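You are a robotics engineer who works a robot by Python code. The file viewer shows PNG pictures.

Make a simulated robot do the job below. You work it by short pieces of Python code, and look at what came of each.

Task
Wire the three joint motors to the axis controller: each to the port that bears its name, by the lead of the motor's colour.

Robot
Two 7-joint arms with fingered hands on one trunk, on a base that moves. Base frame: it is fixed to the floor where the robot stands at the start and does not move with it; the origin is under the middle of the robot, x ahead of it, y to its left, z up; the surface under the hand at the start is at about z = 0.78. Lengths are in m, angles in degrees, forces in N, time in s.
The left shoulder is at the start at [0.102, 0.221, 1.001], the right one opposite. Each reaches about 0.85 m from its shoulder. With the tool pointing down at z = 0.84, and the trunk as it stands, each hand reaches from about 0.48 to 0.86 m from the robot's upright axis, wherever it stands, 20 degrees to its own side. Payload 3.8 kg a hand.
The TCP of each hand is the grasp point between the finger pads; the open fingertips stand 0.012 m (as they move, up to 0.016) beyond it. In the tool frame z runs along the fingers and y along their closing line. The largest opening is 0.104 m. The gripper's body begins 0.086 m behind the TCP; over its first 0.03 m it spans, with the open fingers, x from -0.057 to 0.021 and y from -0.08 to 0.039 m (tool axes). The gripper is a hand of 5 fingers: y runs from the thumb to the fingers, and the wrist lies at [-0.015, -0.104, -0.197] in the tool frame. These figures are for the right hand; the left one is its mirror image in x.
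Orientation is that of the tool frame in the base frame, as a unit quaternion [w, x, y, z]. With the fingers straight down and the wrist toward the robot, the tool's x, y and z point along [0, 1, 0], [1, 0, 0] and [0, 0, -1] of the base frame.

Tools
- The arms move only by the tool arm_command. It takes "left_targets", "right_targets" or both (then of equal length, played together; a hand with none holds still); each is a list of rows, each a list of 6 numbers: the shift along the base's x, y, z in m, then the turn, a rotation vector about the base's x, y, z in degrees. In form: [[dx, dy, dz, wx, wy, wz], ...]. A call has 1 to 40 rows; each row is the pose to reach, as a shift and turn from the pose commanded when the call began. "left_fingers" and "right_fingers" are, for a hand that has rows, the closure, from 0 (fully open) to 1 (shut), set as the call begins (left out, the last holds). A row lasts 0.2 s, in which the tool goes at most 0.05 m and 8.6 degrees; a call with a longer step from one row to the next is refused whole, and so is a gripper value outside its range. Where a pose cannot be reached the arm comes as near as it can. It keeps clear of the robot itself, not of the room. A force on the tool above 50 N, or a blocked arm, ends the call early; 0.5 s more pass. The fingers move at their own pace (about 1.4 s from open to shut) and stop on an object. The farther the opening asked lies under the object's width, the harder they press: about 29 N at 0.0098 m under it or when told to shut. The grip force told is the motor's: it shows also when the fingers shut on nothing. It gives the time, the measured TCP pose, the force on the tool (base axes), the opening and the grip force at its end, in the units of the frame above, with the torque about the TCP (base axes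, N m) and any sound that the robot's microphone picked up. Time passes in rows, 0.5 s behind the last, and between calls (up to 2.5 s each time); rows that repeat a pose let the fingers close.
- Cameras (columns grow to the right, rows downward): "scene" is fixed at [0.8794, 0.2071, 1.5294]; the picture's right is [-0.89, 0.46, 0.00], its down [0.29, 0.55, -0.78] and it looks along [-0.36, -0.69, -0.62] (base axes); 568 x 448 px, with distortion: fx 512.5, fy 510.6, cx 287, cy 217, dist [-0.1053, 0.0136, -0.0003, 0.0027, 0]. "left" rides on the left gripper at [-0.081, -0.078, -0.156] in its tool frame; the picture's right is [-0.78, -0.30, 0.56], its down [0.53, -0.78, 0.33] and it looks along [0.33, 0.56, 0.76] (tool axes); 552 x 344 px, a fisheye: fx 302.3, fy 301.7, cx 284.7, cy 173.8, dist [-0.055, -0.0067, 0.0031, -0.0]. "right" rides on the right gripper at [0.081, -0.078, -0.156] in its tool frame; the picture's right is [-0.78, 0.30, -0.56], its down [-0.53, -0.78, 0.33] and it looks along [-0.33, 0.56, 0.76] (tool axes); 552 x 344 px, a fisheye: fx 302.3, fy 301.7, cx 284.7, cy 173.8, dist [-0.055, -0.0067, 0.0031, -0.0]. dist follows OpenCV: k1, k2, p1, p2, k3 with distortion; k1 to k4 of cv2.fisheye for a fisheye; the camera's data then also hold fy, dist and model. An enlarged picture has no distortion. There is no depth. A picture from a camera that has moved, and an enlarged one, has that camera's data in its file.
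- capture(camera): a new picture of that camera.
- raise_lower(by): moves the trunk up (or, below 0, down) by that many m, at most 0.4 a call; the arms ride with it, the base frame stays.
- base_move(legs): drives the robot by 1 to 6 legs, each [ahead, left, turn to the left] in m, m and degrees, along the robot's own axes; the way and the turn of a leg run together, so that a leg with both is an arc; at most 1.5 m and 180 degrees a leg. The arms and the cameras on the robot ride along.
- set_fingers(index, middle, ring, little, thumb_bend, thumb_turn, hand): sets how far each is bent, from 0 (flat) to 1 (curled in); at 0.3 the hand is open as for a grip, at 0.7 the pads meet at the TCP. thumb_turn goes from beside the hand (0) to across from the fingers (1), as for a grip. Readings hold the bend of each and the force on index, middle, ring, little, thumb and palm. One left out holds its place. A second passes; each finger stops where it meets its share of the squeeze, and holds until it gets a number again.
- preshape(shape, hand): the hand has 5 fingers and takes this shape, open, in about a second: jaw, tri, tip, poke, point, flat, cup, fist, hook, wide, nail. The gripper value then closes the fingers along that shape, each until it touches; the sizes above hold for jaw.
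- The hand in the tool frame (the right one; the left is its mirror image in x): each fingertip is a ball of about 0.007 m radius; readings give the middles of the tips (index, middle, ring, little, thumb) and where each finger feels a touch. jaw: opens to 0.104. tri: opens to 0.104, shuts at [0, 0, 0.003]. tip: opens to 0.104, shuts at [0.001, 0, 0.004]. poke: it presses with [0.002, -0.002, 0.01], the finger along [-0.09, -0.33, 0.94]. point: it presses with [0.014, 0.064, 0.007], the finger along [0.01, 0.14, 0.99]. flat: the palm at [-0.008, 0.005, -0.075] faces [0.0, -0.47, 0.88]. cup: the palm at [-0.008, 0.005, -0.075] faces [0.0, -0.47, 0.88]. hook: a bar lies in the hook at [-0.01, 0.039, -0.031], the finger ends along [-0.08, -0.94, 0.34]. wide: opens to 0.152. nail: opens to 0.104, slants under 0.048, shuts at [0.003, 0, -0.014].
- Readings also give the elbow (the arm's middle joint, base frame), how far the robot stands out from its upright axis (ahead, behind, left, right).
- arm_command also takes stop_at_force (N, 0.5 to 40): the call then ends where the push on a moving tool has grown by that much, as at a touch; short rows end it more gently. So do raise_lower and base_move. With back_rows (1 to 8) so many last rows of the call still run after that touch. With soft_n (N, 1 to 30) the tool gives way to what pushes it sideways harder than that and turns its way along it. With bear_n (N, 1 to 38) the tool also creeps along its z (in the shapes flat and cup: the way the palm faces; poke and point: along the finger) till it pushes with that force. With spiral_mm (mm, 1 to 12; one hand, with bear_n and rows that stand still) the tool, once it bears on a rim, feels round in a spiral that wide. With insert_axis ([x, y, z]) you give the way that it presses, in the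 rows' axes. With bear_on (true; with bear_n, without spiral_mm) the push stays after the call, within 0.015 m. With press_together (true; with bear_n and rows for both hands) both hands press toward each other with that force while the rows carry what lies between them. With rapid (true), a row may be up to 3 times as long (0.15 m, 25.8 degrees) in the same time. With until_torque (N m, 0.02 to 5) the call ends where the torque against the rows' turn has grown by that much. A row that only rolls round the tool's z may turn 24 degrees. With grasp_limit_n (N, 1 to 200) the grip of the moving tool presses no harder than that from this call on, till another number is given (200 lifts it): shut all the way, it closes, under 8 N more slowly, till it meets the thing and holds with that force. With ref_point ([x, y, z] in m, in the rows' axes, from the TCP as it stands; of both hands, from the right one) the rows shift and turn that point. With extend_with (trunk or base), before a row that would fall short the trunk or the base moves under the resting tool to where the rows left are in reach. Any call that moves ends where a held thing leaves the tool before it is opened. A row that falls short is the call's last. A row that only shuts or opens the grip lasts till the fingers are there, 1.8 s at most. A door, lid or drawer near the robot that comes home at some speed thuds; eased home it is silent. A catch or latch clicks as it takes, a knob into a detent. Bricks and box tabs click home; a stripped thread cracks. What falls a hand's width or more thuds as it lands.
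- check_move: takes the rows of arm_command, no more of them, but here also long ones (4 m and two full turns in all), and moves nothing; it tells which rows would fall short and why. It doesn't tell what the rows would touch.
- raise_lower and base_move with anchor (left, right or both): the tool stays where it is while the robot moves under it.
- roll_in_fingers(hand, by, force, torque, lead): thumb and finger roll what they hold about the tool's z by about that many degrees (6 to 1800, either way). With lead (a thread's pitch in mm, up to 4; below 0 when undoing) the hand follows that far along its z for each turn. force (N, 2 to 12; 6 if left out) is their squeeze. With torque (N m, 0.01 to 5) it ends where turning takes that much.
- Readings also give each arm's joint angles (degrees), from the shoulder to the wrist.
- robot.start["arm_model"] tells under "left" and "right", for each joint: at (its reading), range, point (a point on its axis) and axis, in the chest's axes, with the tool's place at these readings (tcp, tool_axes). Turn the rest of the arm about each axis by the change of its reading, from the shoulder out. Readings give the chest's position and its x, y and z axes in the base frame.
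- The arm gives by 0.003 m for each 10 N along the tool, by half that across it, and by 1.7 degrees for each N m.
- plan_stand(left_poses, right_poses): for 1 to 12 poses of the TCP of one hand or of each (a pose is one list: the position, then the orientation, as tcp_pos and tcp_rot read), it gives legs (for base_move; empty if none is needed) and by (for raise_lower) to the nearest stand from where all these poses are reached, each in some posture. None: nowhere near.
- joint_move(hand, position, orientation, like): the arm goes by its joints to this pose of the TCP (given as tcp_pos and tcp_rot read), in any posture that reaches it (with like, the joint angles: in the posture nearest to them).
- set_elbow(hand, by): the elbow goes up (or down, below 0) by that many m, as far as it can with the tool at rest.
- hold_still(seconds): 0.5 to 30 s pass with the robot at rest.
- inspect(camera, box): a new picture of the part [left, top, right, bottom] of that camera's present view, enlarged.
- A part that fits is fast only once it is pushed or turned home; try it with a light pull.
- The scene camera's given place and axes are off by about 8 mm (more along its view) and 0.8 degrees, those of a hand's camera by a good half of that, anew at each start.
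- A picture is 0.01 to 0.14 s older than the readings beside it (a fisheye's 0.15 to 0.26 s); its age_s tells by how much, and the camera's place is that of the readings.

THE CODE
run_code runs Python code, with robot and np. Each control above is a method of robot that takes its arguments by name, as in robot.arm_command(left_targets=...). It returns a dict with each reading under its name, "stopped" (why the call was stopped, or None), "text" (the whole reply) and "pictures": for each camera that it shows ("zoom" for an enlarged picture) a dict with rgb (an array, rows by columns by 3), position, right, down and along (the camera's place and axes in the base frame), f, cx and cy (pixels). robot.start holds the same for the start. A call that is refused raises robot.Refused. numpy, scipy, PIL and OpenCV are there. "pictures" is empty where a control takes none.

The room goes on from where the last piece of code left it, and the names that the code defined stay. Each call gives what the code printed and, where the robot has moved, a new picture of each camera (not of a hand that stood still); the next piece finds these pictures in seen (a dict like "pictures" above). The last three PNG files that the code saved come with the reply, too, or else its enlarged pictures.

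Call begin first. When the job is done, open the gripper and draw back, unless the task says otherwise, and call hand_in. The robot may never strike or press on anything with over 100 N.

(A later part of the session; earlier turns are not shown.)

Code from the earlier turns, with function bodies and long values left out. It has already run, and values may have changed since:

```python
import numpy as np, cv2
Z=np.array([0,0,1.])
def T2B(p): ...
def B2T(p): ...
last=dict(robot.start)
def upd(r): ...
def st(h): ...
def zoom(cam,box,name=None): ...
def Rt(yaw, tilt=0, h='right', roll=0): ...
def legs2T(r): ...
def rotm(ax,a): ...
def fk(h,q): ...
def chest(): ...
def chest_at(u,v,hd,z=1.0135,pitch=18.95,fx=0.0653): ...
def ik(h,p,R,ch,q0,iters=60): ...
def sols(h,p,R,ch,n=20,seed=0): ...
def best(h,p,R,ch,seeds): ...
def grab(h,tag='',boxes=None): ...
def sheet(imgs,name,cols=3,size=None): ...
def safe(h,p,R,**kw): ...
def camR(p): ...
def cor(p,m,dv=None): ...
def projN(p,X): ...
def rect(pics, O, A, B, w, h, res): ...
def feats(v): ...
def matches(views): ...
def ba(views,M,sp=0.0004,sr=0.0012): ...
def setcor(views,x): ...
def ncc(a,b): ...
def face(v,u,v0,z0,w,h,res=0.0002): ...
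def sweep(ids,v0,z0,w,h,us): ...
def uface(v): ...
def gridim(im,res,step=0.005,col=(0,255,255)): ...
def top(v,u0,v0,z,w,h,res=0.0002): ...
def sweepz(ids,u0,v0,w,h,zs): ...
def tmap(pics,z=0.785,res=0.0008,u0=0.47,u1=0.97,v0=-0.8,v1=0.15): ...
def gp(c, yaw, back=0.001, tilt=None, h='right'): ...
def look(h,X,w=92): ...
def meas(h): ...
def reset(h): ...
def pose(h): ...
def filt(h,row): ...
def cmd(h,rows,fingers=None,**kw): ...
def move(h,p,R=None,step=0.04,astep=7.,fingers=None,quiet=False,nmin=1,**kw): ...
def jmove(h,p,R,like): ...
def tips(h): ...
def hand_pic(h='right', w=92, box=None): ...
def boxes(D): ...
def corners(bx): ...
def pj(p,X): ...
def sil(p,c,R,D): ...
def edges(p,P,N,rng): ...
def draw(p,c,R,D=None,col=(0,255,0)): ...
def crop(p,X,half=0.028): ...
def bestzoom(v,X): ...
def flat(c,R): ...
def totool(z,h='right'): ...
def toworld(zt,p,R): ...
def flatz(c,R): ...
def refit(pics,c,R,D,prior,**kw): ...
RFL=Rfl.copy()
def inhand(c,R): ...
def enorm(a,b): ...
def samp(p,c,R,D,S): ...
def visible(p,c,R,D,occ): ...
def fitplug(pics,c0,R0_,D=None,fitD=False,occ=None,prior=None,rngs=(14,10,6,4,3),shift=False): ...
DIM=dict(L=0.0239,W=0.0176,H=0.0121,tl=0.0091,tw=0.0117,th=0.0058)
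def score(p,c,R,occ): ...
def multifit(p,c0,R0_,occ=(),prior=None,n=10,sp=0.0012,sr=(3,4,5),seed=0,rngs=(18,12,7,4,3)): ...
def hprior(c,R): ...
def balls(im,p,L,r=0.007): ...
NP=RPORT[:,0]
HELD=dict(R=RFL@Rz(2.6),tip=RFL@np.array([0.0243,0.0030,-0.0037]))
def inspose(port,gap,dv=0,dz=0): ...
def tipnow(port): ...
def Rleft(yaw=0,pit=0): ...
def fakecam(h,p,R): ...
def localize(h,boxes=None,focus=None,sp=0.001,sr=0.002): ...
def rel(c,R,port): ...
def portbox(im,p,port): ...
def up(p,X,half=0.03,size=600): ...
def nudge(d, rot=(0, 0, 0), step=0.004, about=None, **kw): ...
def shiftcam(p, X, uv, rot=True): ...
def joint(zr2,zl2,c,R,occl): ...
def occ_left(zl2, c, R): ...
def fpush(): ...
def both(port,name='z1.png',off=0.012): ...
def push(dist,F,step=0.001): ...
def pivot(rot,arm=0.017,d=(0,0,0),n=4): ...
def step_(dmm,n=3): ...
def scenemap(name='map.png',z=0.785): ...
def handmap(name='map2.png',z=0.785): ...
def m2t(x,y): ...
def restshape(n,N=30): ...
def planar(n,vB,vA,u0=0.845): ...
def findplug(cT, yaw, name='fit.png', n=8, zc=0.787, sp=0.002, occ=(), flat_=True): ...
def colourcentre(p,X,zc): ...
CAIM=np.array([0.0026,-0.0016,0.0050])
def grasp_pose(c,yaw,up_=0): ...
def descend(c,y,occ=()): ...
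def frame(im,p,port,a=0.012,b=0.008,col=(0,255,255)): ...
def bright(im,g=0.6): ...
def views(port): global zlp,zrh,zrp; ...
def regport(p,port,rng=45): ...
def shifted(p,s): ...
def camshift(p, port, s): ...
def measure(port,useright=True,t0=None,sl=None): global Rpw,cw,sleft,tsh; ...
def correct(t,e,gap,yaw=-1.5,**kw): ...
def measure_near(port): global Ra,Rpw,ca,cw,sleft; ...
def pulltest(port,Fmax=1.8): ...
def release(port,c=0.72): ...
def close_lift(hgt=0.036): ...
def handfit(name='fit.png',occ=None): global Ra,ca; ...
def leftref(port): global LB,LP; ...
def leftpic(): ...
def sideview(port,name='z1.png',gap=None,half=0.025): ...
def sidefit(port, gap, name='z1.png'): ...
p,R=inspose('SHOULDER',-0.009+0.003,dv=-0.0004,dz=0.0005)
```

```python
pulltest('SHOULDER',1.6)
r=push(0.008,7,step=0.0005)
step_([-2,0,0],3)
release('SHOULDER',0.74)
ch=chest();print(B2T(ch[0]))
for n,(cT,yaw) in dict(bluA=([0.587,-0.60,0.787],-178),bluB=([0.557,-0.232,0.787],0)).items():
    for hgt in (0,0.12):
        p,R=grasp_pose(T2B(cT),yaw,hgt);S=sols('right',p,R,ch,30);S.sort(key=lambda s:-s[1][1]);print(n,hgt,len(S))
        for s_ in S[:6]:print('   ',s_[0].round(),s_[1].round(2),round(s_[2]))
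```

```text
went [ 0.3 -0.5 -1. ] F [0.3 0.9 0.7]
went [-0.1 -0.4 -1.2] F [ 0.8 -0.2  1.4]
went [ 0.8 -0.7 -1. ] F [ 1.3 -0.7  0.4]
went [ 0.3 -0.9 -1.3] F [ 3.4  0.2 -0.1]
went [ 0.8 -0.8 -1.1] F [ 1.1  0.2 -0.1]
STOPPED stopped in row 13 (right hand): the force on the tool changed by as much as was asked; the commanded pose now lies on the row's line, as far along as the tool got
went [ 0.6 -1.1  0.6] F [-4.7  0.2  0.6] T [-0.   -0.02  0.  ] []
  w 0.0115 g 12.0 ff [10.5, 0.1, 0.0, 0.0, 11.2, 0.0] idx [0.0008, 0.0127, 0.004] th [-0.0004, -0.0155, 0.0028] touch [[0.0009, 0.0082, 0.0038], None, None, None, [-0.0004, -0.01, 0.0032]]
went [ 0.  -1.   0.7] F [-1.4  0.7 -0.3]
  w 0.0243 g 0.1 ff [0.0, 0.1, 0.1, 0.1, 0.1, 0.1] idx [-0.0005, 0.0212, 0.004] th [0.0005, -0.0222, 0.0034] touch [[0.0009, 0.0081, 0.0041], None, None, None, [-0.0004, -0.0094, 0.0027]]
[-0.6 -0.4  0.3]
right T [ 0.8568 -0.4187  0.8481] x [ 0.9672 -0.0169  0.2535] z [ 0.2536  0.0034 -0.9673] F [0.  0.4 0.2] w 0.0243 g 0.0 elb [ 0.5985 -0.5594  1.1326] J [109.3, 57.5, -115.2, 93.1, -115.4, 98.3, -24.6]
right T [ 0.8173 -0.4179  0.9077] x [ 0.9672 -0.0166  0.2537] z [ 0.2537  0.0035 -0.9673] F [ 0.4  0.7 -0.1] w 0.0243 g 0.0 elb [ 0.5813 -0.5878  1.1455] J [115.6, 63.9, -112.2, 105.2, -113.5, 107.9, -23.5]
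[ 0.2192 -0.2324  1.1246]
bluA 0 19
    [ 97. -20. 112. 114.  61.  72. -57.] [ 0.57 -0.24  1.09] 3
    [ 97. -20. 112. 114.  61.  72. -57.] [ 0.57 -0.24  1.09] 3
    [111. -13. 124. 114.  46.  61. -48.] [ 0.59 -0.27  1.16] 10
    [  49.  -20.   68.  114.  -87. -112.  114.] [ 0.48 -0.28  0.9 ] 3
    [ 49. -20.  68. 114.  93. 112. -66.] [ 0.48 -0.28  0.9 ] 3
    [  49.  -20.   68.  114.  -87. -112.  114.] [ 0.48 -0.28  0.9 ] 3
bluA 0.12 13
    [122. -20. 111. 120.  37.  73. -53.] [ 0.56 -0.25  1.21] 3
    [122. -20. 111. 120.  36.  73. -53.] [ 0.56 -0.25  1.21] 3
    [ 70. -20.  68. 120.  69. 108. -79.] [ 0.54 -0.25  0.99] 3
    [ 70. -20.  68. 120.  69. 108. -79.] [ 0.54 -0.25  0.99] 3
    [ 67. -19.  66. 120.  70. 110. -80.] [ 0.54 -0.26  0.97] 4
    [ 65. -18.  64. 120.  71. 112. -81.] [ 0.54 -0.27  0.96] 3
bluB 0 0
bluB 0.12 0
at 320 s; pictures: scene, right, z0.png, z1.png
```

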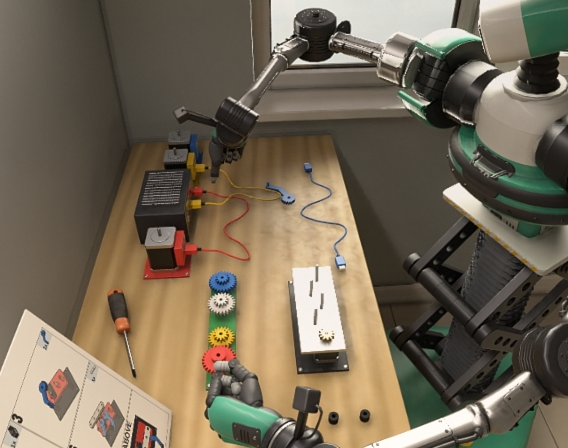

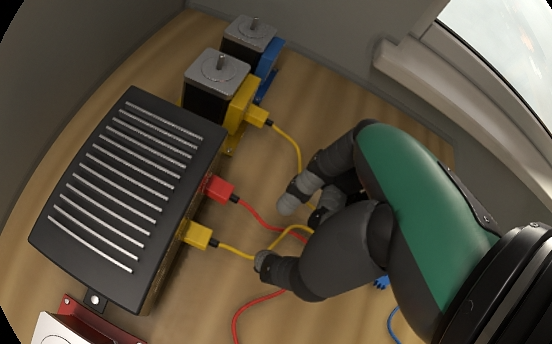

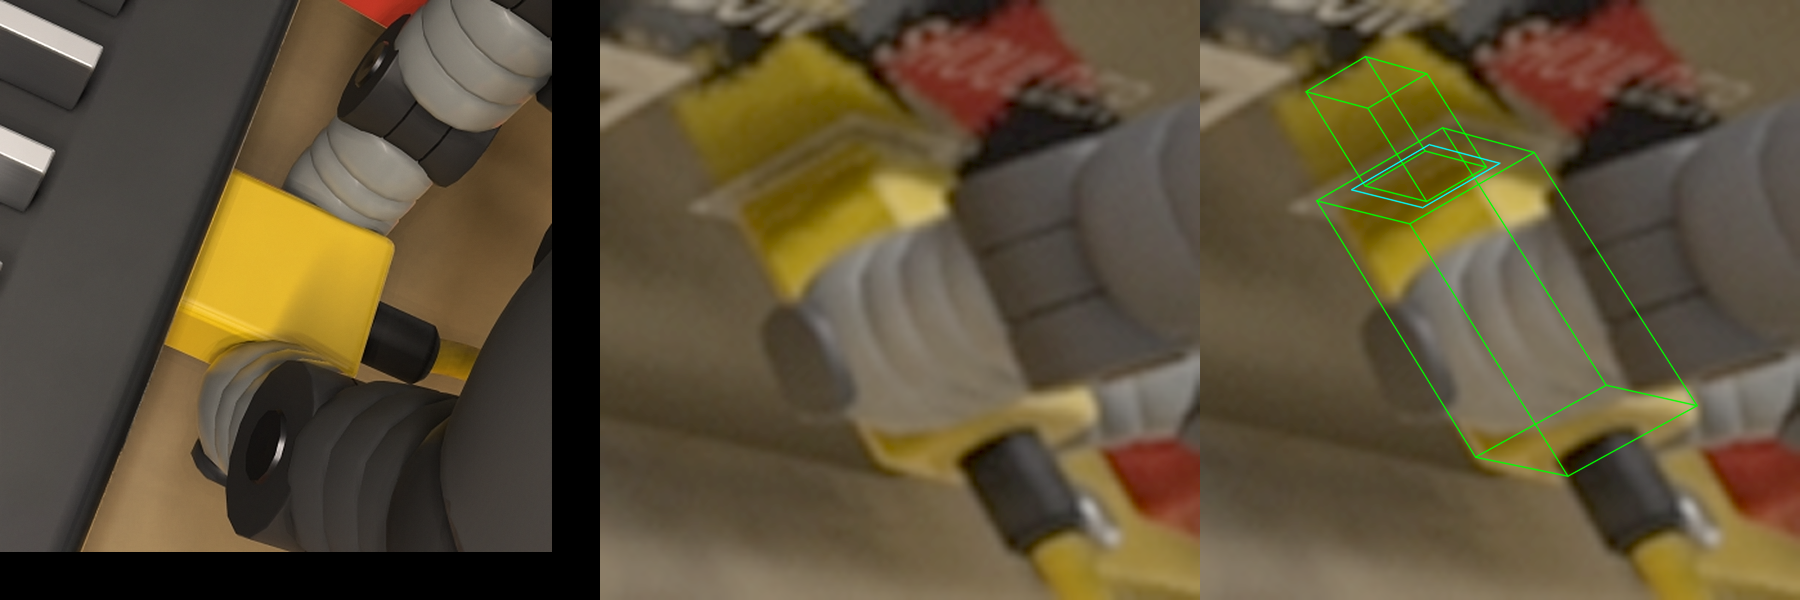

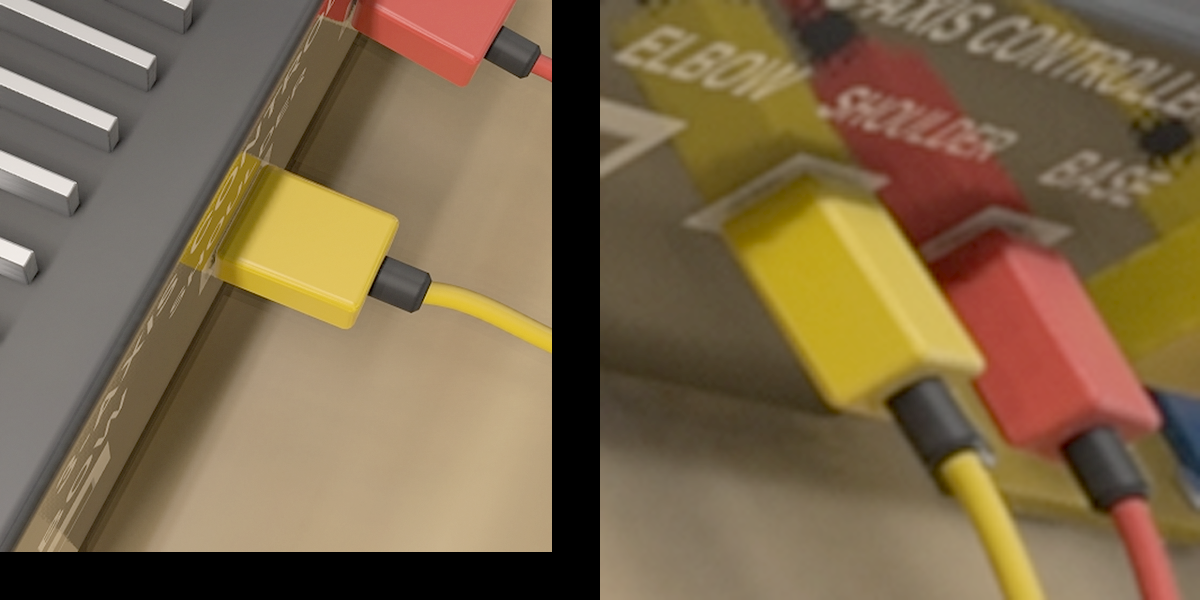

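```python
def ge(cT,yaw,hgt=0,tilt=15,roll=0):
    R=Rt(yaw,tilt,roll=roll);return T2B(cT)-R@CAIM+[0,0,hgt],R
W=dict(A=ge([0.587,-0.60,0.787],-178),Aup=ge([0.587,-0.60,0.787],-178,0.12,roll=0),insM=ge([0.86,-0.662,0.82],-90),preM=ge([0.82,-0.662,0.89],-90),insE=ge([0.87,-0.365,0.82],-90),B0=ge([0.557,-0.232,0.787],0),B1=ge([0.62,-0.38,0.787],-10),B1up=ge([0.62,-0.38,0.787],-10,0.12))
seeds=[[115,64,-120,100,-115,95,-25],[115,66,-130,75,-70,105,25],[110,68,-120,125,-140,60,-70]]
for (u,v,hd) in [(0.2,-0.24,23),(0.14,-0.24,23),(0.2,-0.16,23),(0.15,-0.18,23),(0.12,-0.2,23),(0.18,-0.12,23),(0.2,-0.1,10),(0.1,-0.1,23),(0.1,-0.24,23),(0.06,-0.2,23),(0.15,-0.18,35)]:
    ch=chest_at(u,v,hd,z=1.125,pitch=10,fx=0.0204);out=[]
    for n,(p,R) in W.items():
        b=best('right',p,R,ch,seeds);out.append(n+':'+('--' if b is None else '%d/e%d/%.2f,%.2f'%(b[2],b[0][3],b[1][0],b[1][1])))
    print(u,v,hd,' '.join(out))
```

```text
0.2 -0.24 23 A:8/e113/0.43,-0.70 Aup:3/e119/0.42,-0.70 insM:23/e89/0.50,-0.67 preM:21/e102/0.45,-0.69 insE:20/e84/0.62,-0.51 B0:-- B1:-- B1up:--
0.14 -0.24 23 A:9/e100/0.42,-0.68 Aup:-- insM:23/e71/0.49,-0.63 preM:27/e87/0.44,-0.67 insE:25/e65/0.57,-0.47 B0:-- B1:3/e140/0.35,-0.70 B1up:--
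0.2 -0.16 23 A:4/e106/0.39,-0.63 Aup:3/e112/0.39,-0.62 insM:19/e80/0.48,-0.60 preM:28/e94/0.43,-0.62 insE:23/e90/0.59,-0.49 B0:-- B1:-- B1up:--
0.15 -0.18 23 A:7/e97/0.40,-0.63 Aup:3/e103/0.39,-0.63 insM:20/e67/0.48,-0.58 preM:27/e83/0.43,-0.62 insE:26/e74/0.57,-0.46 B0:-- B1:3/e140/0.29,-0.65 B1up:--
0.12 -0.2 23 A:9/e92/0.41,-0.64 Aup:-- insM:22/e58/0.48,-0.58 preM:26/e77/0.43,-0.62 insE:27/e61/0.55,-0.44 B0:-- B1:7/e136/0.30,-0.67 B1up:--
0.18 -0.12 23 A:6/e97/0.39,-0.59 Aup:3/e103/0.38,-0.58 insM:17/e68/0.48,-0.55 preM:31/e83/0.42,-0.58 insE:24/e86/0.56,-0.46 B0:-- B1:3/e140/0.25,-0.58 B1up:--
0.2 -0.1 10 A:10/e93/0.39,-0.58 Aup:-- insM:23/e61/0.48,-0.54 preM:27/e77/0.43,-0.57 insE:26/e78/0.56,-0.44 B0:-- B1:6/e137/0.24,-0.59 B1up:--
0.1 -0.1 23 A:10/e74/0.38,-0.54 Aup:3/e81/0.37,-0.54 insM:-- preM:23/e52/0.43,-0.51 insE:31/e58/0.51,-0.39 B0:-- B1:18/e125/0.23,-0.57 B1up:11/e132/0.21,-0.56
0.1 -0.24 23 A:12/e90/0.42,-0.65 Aup:-- insM:24/e55/0.48,-0.59 preM:28/e74/0.44,-0.64 insE:28/e47/0.53,-0.43 B0:6/e137/0.47,-0.60 B1:10/e133/0.35,-0.69 B1up:3/e140/0.32,-0.70
0.06 -0.2 23 A:12/e75/0.40,-0.60 Aup:-- insM:-- preM:27/e54/0.43,-0.57 insE:19/e21/0.49,-0.35 B0:10/e133/0.40,-0.60 B1:18/e125/0.30,-0.66 B1up:12/e131/0.27,-0.66
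0.15 -0.18 35 A:5/e102/0.39,-0.61 Aup:5/e107/0.38,-0.60 insM:22/e74/0.47,-0.58 preM:26/e88/0.42,-0.60 insE:23/e86/0.58,-0.47 B0:-- B1:-- B1up:--
at 320 s; pictures: none, as the robot has not moved
```

```python
HUE='blue'
safe('right',T2B([0.80,-0.50,0.93]),Rt(-120,15,roll=5))
p,R=pose('left');move('left',p+Z*0.03,R,step=0.015)
print(B2T(list(last['robot x, y, heading'][:2])+[0]))
dd=T2B([-0.08,0.04,0])
r=upd(robot.base_move(legs=[[float(dd[0]),float(dd[1]),0.0]]));print(r['stopped'],B2T(list(r['robot x, y, heading'][:2])+[0]),r['robot x, y, heading'][2])
reset('left');reset('right');st('left');st('right')
```

```text
right T [ 0.8001 -0.5001  0.9295] x [ 0.8364 -0.4819  0.261 ] z [ 0.2667 -0.0581 -0.962 ] F [ 0.1  0.2 -0.3] w 0.0243 g 0.0 elb [ 0.5518 -0.6209  1.1408] J [120.1, 72.4, -112.3, 100.8, -104.7, 115.3, -9.1]
left T [0.7751 0.0851 0.9268] x [-0.0137  0.2582 -0.966 ] z [ 0.0507 -0.9647 -0.2586] F [-0.2 -0.4 -0.5] w 0.0 g 0.1 elb [0.3437 0.1907 1.    ] J [70.4, 28.9, -55.2, 49.2, 136.3, -58.9, -5.7]
[ 0.2007 -0.2365  0.    ]
None [ 0.1173 -0.1955  0.    ] 0.0
left T [0.6957 0.1286 0.927 ] x [-0.0133  0.2576 -0.9662] z [ 0.0523 -0.9647 -0.258 ] F [ 0.8 -0.2  0.2] w 0.0 g 0.1 elb [0.2615 0.2373 0.9979] J [70.4, 28.9, -55.1, 49.2, 136.3, -58.9, -5.8]
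right T [ 0.7182 -0.4574  0.9291] x [ 0.8364 -0.4815  0.2618] z [ 0.2667 -0.0599 -0.9619] F [-0.5 -0.2 -0.4] w 0.0243 g 0.1 elb [ 0.4724 -0.5801  1.1466] J [120.1, 72.3, -112.3, 100.8, -104.7, 115.3, -9.2]
at 325 s; pictures: scene, right, left
```

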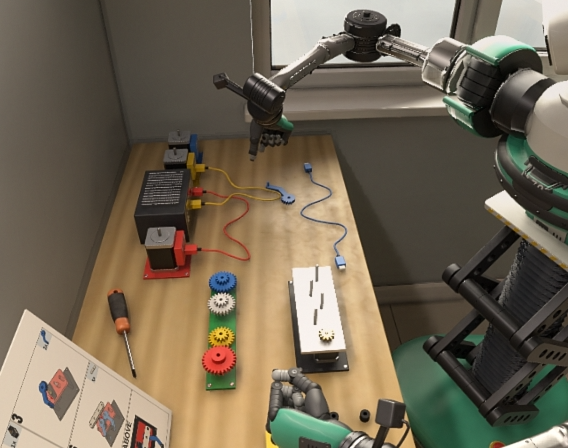

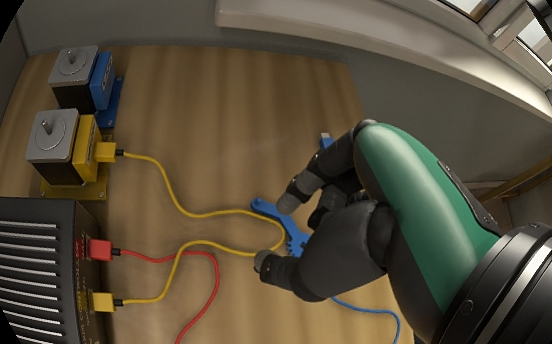

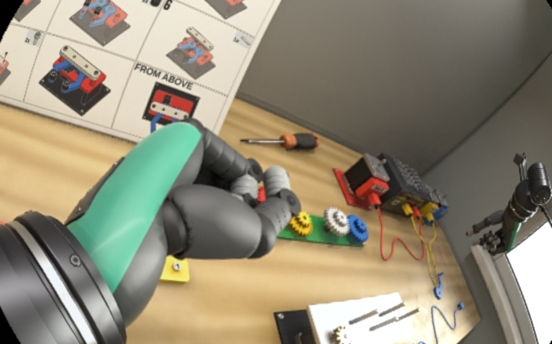

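```python
cmd('right',[[0]*6],fingers=0.68)
cA=[0.587,-0.60,0.787]
p,R=ge(cA,-165,0.10,roll=8);ok=safe('right',p,R,step=0.025,astep=5)
p,R=ge(cA,-178,0.045)
if ok and safe('right',p,R,step=0.015,astep=4,stop_at_force=6):
    upd(robot.hold_still(seconds=0.5))
    c,y=findplug(cA,-178)
```

```text
NOT MOVED right hand would fall short: row 4, 5, 6, 7 (row 4: joint 3, 6 at its end (1 is at the shoulder); short by 0.029 m and 6.0 degrees; another posture of the arm reaches the last pose; with extend_with the robot looks for a place from which the rows are in reach)
at 326 s; pictures: scene, right
```

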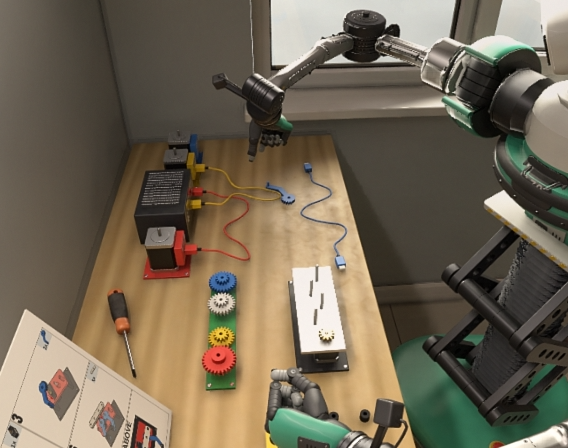

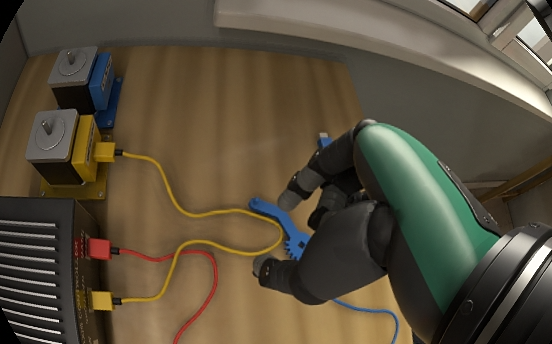

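```python
W=dict(A=ge(cA,-178),Ahov=ge(cA,-178,0.05),Aup=ge(cA,-170,0.12,roll=8),mid=ge([0.72,-0.62,0.787],-135,0.13,roll=10),preM=ge([0.84,-0.655,0.91],-90),insM=ge([0.868,-0.662,0.82],-92,tilt=12),insE=ge([0.872,-0.365,0.82],-92,tilt=12),B1=ge([0.62,-0.37,0.787],15),B1up=ge([0.62,-0.37,0.787],15,0.12))
for (u,v,z,pit,fx) in [(0.117,-0.195,1.125,10,0.02),(0.117,-0.195,1.19,6,0.0),(0.117,-0.195,1.23,3,-0.015),(0.16,-0.195,1.23,3,-0.015),(0.16,-0.195,1.19,6,0.0),(0.19,-0.195,1.23,3,-0.015)]:
    ch=chest_at(u,v,23.2,z=z,pitch=pit,fx=fx);out=[]
    for n,(p,R) in W.items():
        b=best('right',p,R,ch,seeds);out.append(n+':'+('--' if b is None else '%d/e%d/j%d/%.2f'%(b[2],b[0][3],b[0][5],b[1][1])))
    print(u,v,z,' '.join(out))
```

```text
0.117 -0.195 1.125 A:9/e91/j105/-0.63 Ahov:-- Aup:3/e107/j112/-0.65 mid:4/e90/j110/-0.63 preM:28/e69/j81/-0.60 insM:23/e47/j67/-0.54 insE:27/e54/j87/-0.42 B1:15/e128/j31/-0.66 B1up:9/e134/j56/-0.66
0.117 -0.195 1.19 A:21/e79/j93/-0.61 Ahov:12/e85/j102/-0.62 Aup:3/e102/j111/-0.65 mid:16/e84/j98/-0.62 preM:21/e61/j70/-0.58 insM:14/e16/j58/-0.48 insE:29/e31/j81/-0.37 B1:19/e117/j-17/-0.59 B1up:14/e129/j42/-0.67
0.117 -0.195 1.23 A:23/e69/j91/-0.59 Ahov:19/e77/j95/-0.61 Aup:11/e97/j103/-0.65 mid:23/e78/j91/-0.61 preM:19/e52/j63/-0.56 insM:-- insE:-- B1:3/e109/j16/-0.64 B1up:20/e123/j34/-0.67
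0.16 -0.195 1.23 A:26/e82/j88/-0.62 Ahov:20/e89/j94/-0.63 Aup:10/e107/j104/-0.66 mid:20/e91/j94/-0.64 preM:16/e70/j68/-0.60 insM:17/e36/j55/-0.52 insE:34/e41/j80/-0.40 B1:26/e117/j-19/-0.65 B1up:12/e131/j36/-0.68
0.16 -0.195 1.19 A:20/e91/j93/-0.63 Ahov:11/e96/j103/-0.64 Aup:3/e112/j112/-0.67 mid:12/e96/j102/-0.65 preM:20/e76/j76/-0.62 insM:17/e52/j61/-0.55 insE:29/e57/j85/-0.43 B1:18/e125/j-19/-0.64 B1up:6/e137/j43/-0.67
0.19 -0.195 1.23 A:27/e89/j87/-0.63 Ahov:19/e96/j95/-0.65 Aup:7/e114/j107/-0.67 mid:17/e98/j97/-0.65 preM:15/e79/j72/-0.62 insM:14/e53/j57/-0.56 insE:31/e56/j83/-0.43 B1:22/e121/j-21/-0.66 B1up:6/e137/j-20/-0.58
at 326 s; pictures: none, as the robot has not moved
```

```python
r=upd(robot.raise_lower(by=0.1));print(r['stopped'],B2T(r['chest position']),r['chest axes'])
dd=T2B([0.055,0.0,0])
r=upd(robot.base_move(legs=[[float(dd[0]),float(dd[1]),0.0]]));print(r['stopped'],B2T(list(r['robot x, y, heading'][:2])+[0]),r['robot x, y, heading'][2])
reset('left');reset('right');st('left');st('right')
for pp in ([0.72,0.09,0.915],[0.70,0.09,0.92],[0.68,0.09,0.925]):
    print(pp,ik('left',T2B(pp),Rleft(5,15),chest(),last['left_joint angles']))
```

```text
None [ 0.1119 -0.2019  1.2266] [[0.9976, 0.0001, -0.0686], [0.0, 1.0, 0.0001], [0.0686, -0.0001, 0.9976]]
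None [ 0.1765 -0.1967  0.    ] -0.1
left T [0.751  0.1266 1.0272] x [-0.0117  0.2628 -0.9648] z [ 0.0536 -0.9633 -0.2631] F [-1.  -0.7  0.4] w 0.0 g 0.0 elb [0.3507 0.1595 1.1156] J [67.2, 9.2, -12.4, 22.6, 93.9, -75.2, -11.1]
right T [ 0.7737 -0.4593  1.0283] x [ 0.8355 -0.4828  0.2625] z [ 0.2664 -0.0621 -0.9619] F [-0.1  0.6  0.2] w 0.0292 g 0.0 elb [ 0.52   -0.5732  1.244 ] J [104.2, 67.3, -103.0, 92.8, -107.4, 115.3, -11.8]
[0.72, 0.09, 0.915] (array([ 50.5783,   7.9721, -10.9224,  32.1396,  95.165 , -69.5089, -17.4267]), np.float64(0.000136798682078936), array([0.3142, 0.1387, 1.0468]))
[0.7, 0.09, 0.92] (array([ 43.1865,  10.6715, -10.8588,  45.5447,  94.7084, -69.3319, -11.3115]), np.float64(0.0002128519474363935), array([0.285, 0.141, 1.02 ]))
[0.68, 0.09, 0.925] (array([ 37.6101,  12.961 , -10.3556,  55.2616,  94.5873, -69.3143,  -7.099 ]), np.float64(0.0002044966784747673), array([0.2601, 0.1431, 1.003 ]))
at 329 s; pictures: scene, right, left
```

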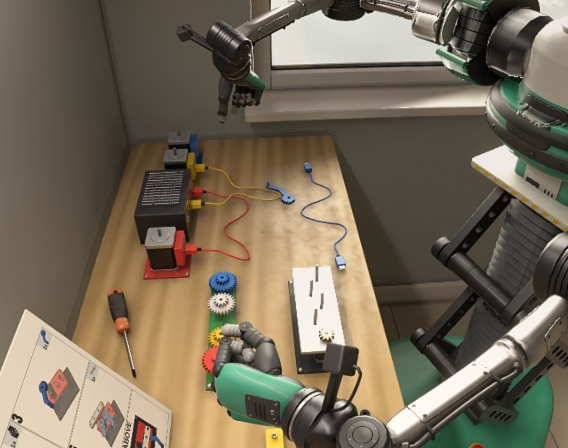

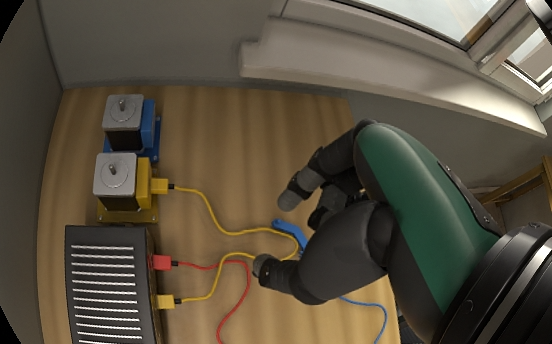

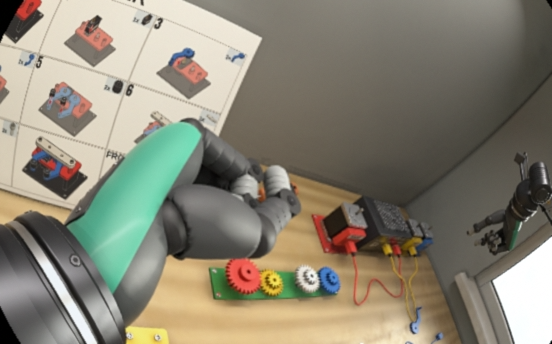

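```python
safe('left',T2B([0.712,0.085,0.92]),Rleft(2,15),step=0.02,stop_at_force=8)
ok=safe('right',T2B([0.75,-0.50,0.93]),Rt(-130,15,roll=5),step=0.025)
p,R=ge(cA,-170,0.10,roll=5);ok=ok and safe('right',p,R,step=0.025,astep=5)
p,R=ge(cA,-178,0.045)
if ok and safe('right',p,R,step=0.015,astep=4,stop_at_force=6):
    upd(robot.hold_still(seconds=0.5))
    c,y=findplug(cA,-178)
```

```text
left T [0.7123 0.0843 0.9188] x [-0.0094  0.2626 -0.9649] z [ 0.0347 -0.9642 -0.2628] F [ 1.1 -0.4 -0.6] w 0.0 g 0.0 elb [0.3111 0.1417 1.0435] J [49.7, 8.1, -10.6, 34.7, 93.8, -72.1, -16.2]
right T [ 0.7514 -0.4999  0.9305] x [ 0.7421 -0.6198  0.2552] z [ 0.2518 -0.095  -0.9631] F [0.1 0.9 0.1] w 0.0292 g 0.1 elb [ 0.5055 -0.589   1.2134] J [93.6, 71.1, -105.4, 91.6, -107.0, 105.1, -2.1]
right T [ 0.5852 -0.5962  0.8912] x [ 0.1683 -0.9496  0.2646] z [ 0.1317 -0.2443 -0.9607] F [-0.7 -1.1  0. ] w 0.0292 g 0.1 elb [ 0.3937 -0.6654  1.2164] J [84.7, 97.4, -105.0, 108.4, -95.4, 101.9, 29.8]
right T [ 0.5849 -0.5966  0.8359] x [ 0.0338 -0.9658  0.257 ] z [ 0.0077 -0.2569 -0.9664] F [-0.7 -0.3 -0.7] w 0.0292 g 0.1 elb [ 0.437  -0.6411  1.205 ] J [79.2, 87.7, -108.9, 94.2, -87.0, 95.6, 32.2]
scores [1.74, 1.74, 1.74, 1.74, 1.73, 1.73, 1.73, 0.68]
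plug [ 0.5882 -0.5988  0.7877] yaw -175.0 pitch,roll [-1.5 -0.1]
at 342 s; pictures: scene, right, left, fit.png
```

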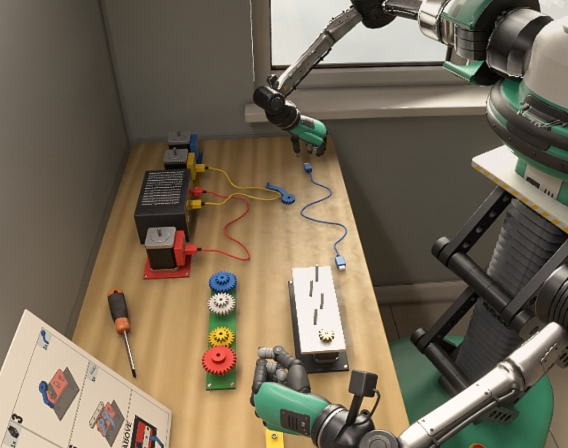

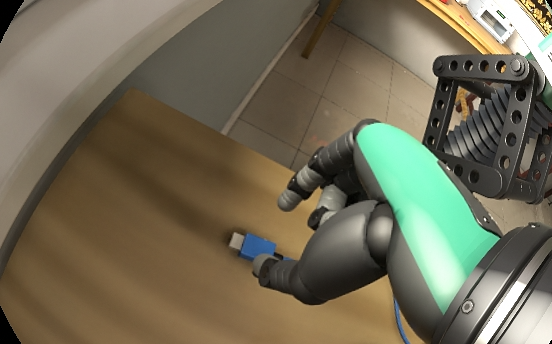

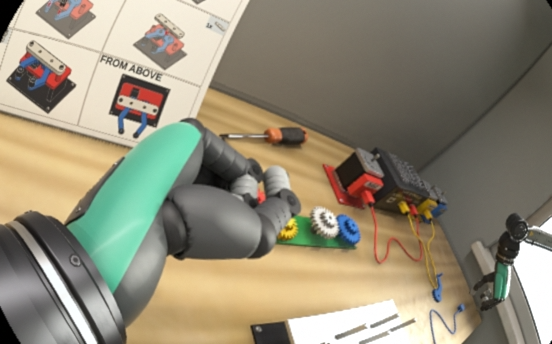

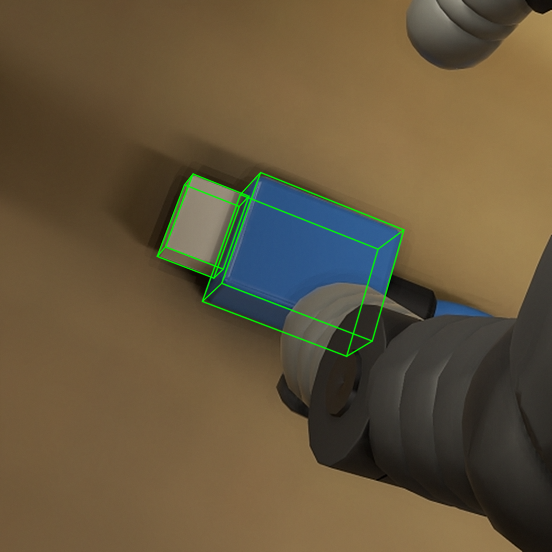

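```python
cmd('right',[[0]*6]*2,fingers=0.66)
cb,Rb=descend(c,y)
if np.linalg.norm(cb-CAIM)<0.003: close_lift(0.04)
```

```text
right T [ 0.5865 -0.5953  0.8071] x [ 0.0856 -0.9623  0.2583] z [ 0.0216 -0.2574 -0.9661] F [0.1 0.1 0. ] w 0.0314 g 0.1 elb [ 0.4498 -0.6342  1.1954] J [76.3, 84.3, -110.2, 91.8, -88.2, 91.7, 30.3]
scores [2.11, 2.11, 2.11, 2.11, 2.1]
centre [ 2.0307 -2.8502  9.5135] yaw,pitch(+ nose down),roll [-0.1 -1.2  0.4] tip in plug axes [25.4566  2.8292 -8.2202]
shift [ 0.9938 -0.6756  0.    ] -0.0831147205299203
STOPPED stopped in row 5 (right hand): the force on the tool changed by as much as was asked; the commanded pose now lies on the row's line, as far along as the tool got
right T [ 0.5882 -0.5943  0.7922] x [ 0.0856 -0.9629  0.2559] z [ 0.0208 -0.255  -0.9667] F [-0.6 -0.3  0.8] w 0.0325 g 0.1 elb [ 0.4584 -0.6254  1.1936] J [74.5, 82.2, -110.8, 89.4, -87.7, 89.3, 29.9]
  w 0.0325 g 0.1 ff [0.2, 0.0, 0.0, 0.0, 0.0, 0.0] idx [-0.0004, 0.0243, 0.0047] th [-0.0001, -0.0246, 0.0026] touch [[0.0009, 0.0081, 0.0041], None, None, None, [-0.0004, -0.0094, 0.0027]]
scores [2.14, 2.14, 2.14, 2.14]
centre [ 2.3391 -1.0707  5.795 ] yaw,pitch(+ nose down),roll [ 0.  -1.2  0.4] tip in plug axes [24.7968  1.0799 -4.5685]
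  w 0.0125 g 11.8 ff [10.8, 0.0, 0.1, 0.1, 10.8, 0.0] idx [0.0013, 0.0121, 0.0036] th [-0.0002, -0.0165, 0.0029] touch [[0.001, 0.0063, 0.0037], None, None, None, [-0.0001, -0.0107, 0.0033]]
right T [ 0.588  -0.5946  0.8331] x [ 0.08   -0.9637  0.2548] z [ 0.0203 -0.254  -0.967 ] F [ 0.  -0.9  0. ] w 0.0125 g 12.0 elb [ 0.4408 -0.6398  1.2023] J [77.5, 87.3, -107.3, 94.7, -88.5, 95.7, 30.9]
  w 0.0125 g 12.0 ff [10.8, 0.0, 0.0, 0.0, 10.7, 0.1] idx [0.0013, 0.0121, 0.0036] th [-0.0002, -0.0165, 0.0029] touch [[0.0012, 0.0071, 0.0034], None, None, None, [-0.0005, -0.0103, 0.0031]]
scores [2.16, 2.16, 2.15, 1.35, 1.34, 1.34]
centre [ 2.505  -3.6759  5.5768] yaw,pitch(+ nose down),roll [ 3.  -1.5  0.1] tip in plug axes [24.8737  4.7836 -4.1912]
at 352 s; pictures: scene, right, fit.png, h.png
```

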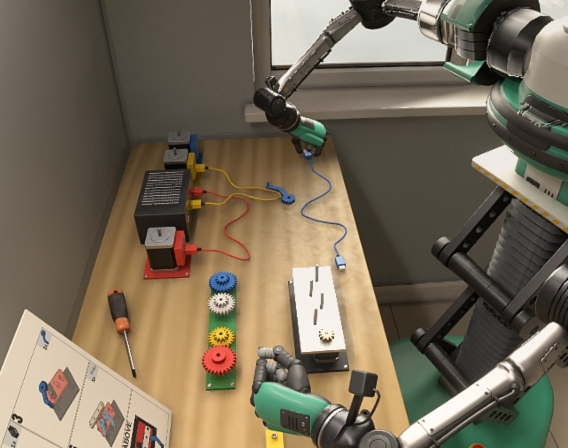

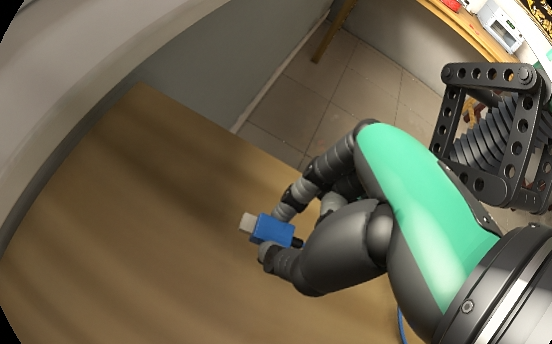

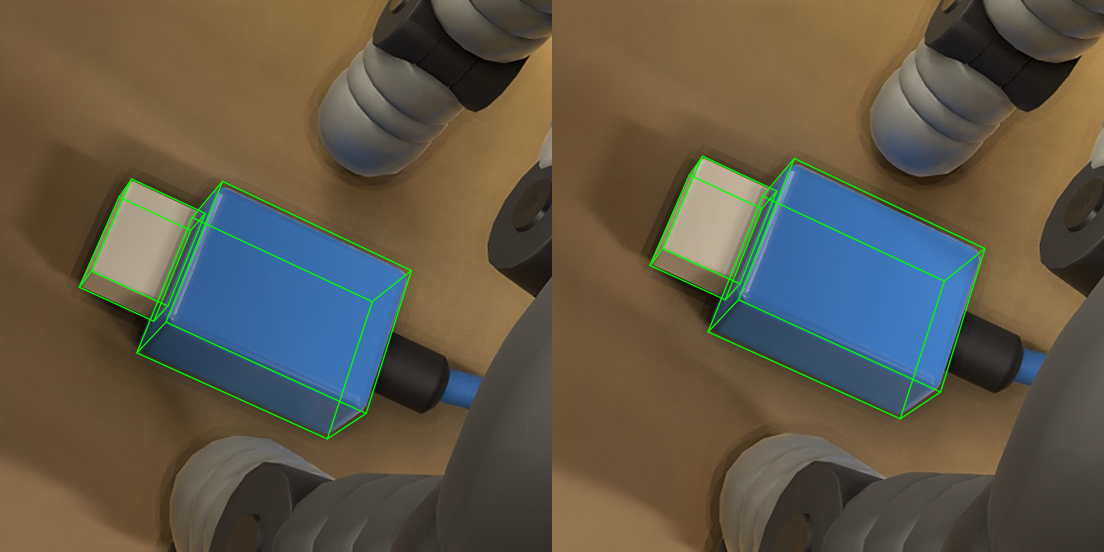

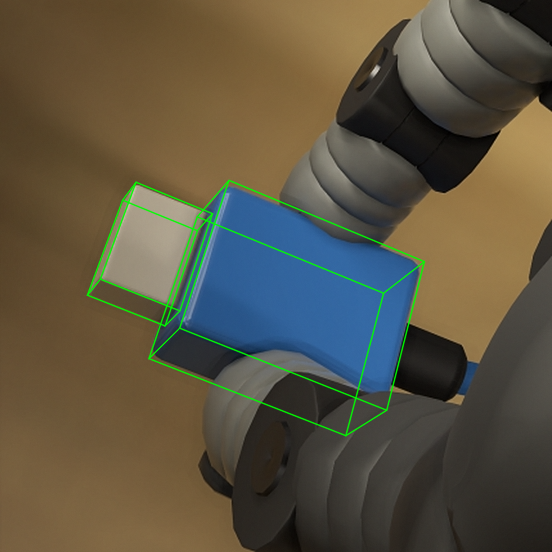

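```python
ok=safe('right',T2B([0.60,-0.585,0.91]),Rt(-172,15,roll=5),step=0.012,astep=4)
ok=ok and safe('right',T2B([0.66,-0.585,0.95]),Rt(-160,15,roll=10),step=0.012,astep=4)
ok=ok and safe('right',T2B([0.74,-0.61,0.955]),Rt(-140,15,roll=10),step=0.012,astep=4)
ps=scenemap();a=zoom('left',[360,190,520,344],'z1.png')
```

```text
right T [ 0.5998 -0.5861  0.9105] x [ 0.1323 -0.9556  0.2632] z [ 0.1209 -0.2479 -0.9612] F [ 0.1  0.2 -0.1] w 0.0125 g 11.8 elb [ 0.4059 -0.6601  1.2197] J [82.2, 95.3, -98.8, 106.4, -92.4, 105.3, 31.6]
right T [ 0.6594 -0.5854  0.9502] x [ 0.3325 -0.9064  0.2606] z [ 0.2496 -0.1819 -0.9511] F [ 0.2 -0.  -0.2] w 0.0122 g 12.2 elb [ 0.4209 -0.6534  1.2214] J [84.7, 92.9, -92.9, 104.0, -99.3, 108.2, 17.5]
right T [ 0.7409 -0.6096  0.9554] x [ 0.6218 -0.741   0.2535] z [ 0.2957 -0.0777 -0.9521] F [-1.3 -0.2 -0.6] w 0.0122 g 12.1 elb [ 0.448  -0.6356  1.2151] J [84.3, 86.1, -90.7, 90.3, -109.8, 103.4, -9.7]
at 359 s; pictures: scene, right, map.png, z1.png
```

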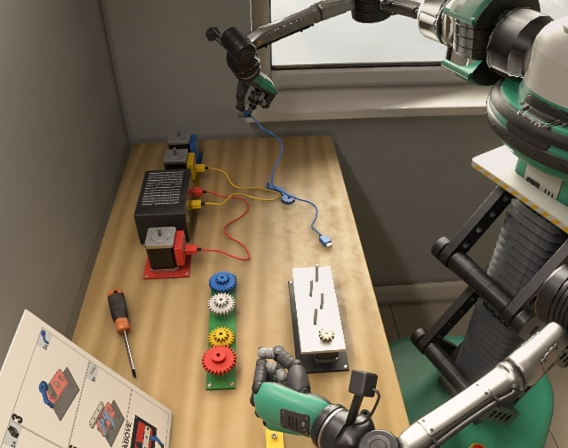

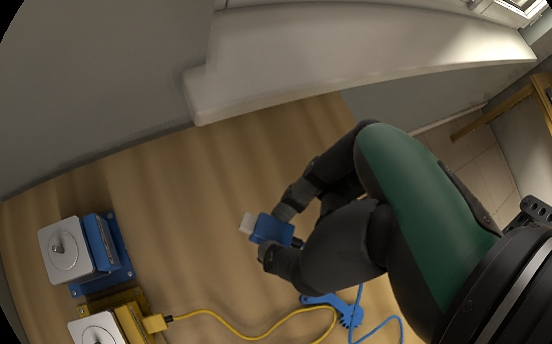

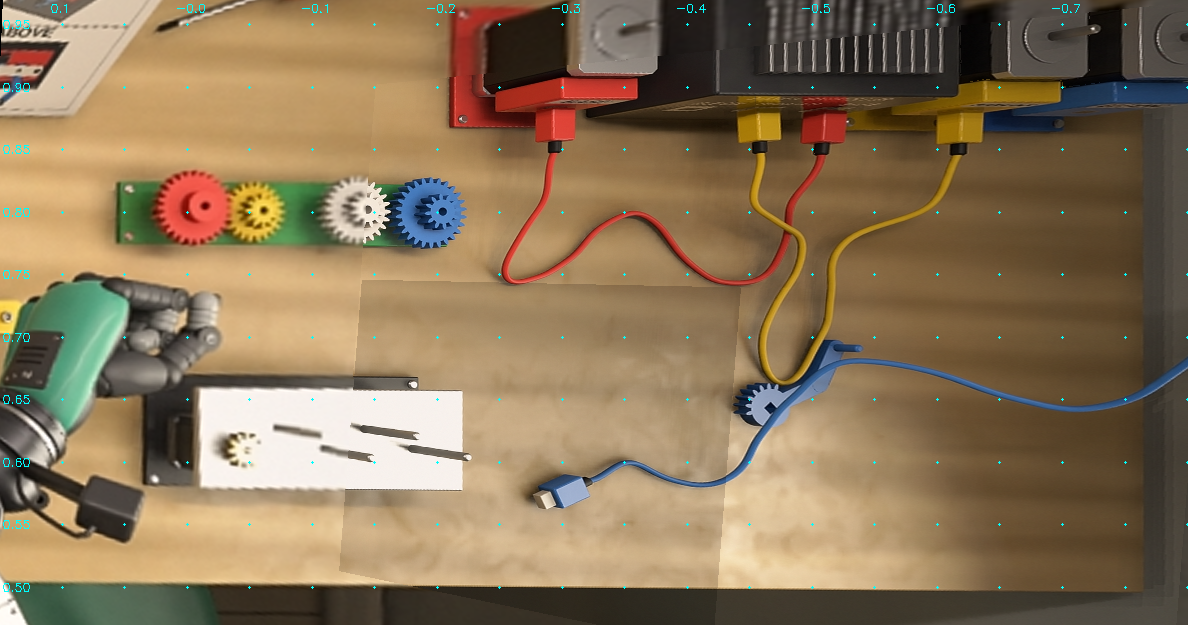

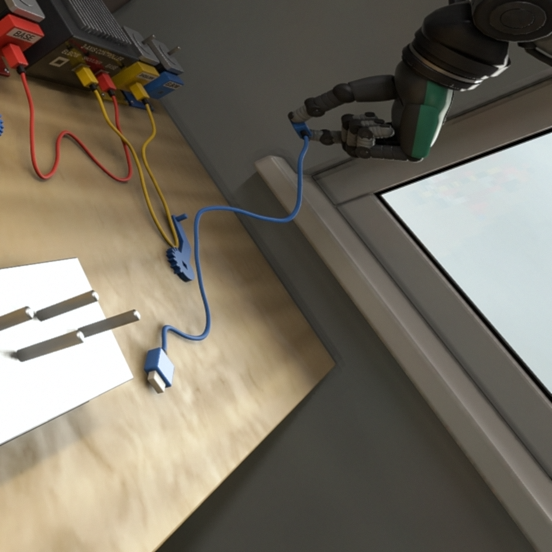

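```python
ok=safe('right',T2B([0.79,-0.64,0.96]),Rt(-118,15,roll=6),step=0.01,astep=3)
scenemap('m1.png')
p,R=inspose('blue',0.022,dv=-0.003)
ok=ok and safe('right',p+Z*0.125,R,step=0.01,astep=3)
ps=scenemap();a=zoom('left',[380,190,500,344],'z1.png')
```

```text
right T [ 0.7899 -0.6402  0.9611] x [ 0.853  -0.4513  0.2621] z [ 0.279  -0.0303 -0.9598] F [0.2 0.1 0.2] w 0.0122 g 11.5 elb [ 0.4579 -0.6296  1.2118] J [84.0, 84.2, -90.2, 83.6, -120.3, 96.1, -34.1]
right T [ 0.8298 -0.6671  0.9499] x [ 0.9706 -0.0611  0.2327] z [ 0.2322 -0.0161 -0.9725] F [-0.1 -0.  -1.2] w 0.0122 g 11.9 elb [ 0.46   -0.6291  1.2095] J [82.2, 83.0, -91.0, 77.7, -128.0, 82.8, -57.1]
at 365 s; pictures: scene, right, m1.png, map.png, z1.png
```

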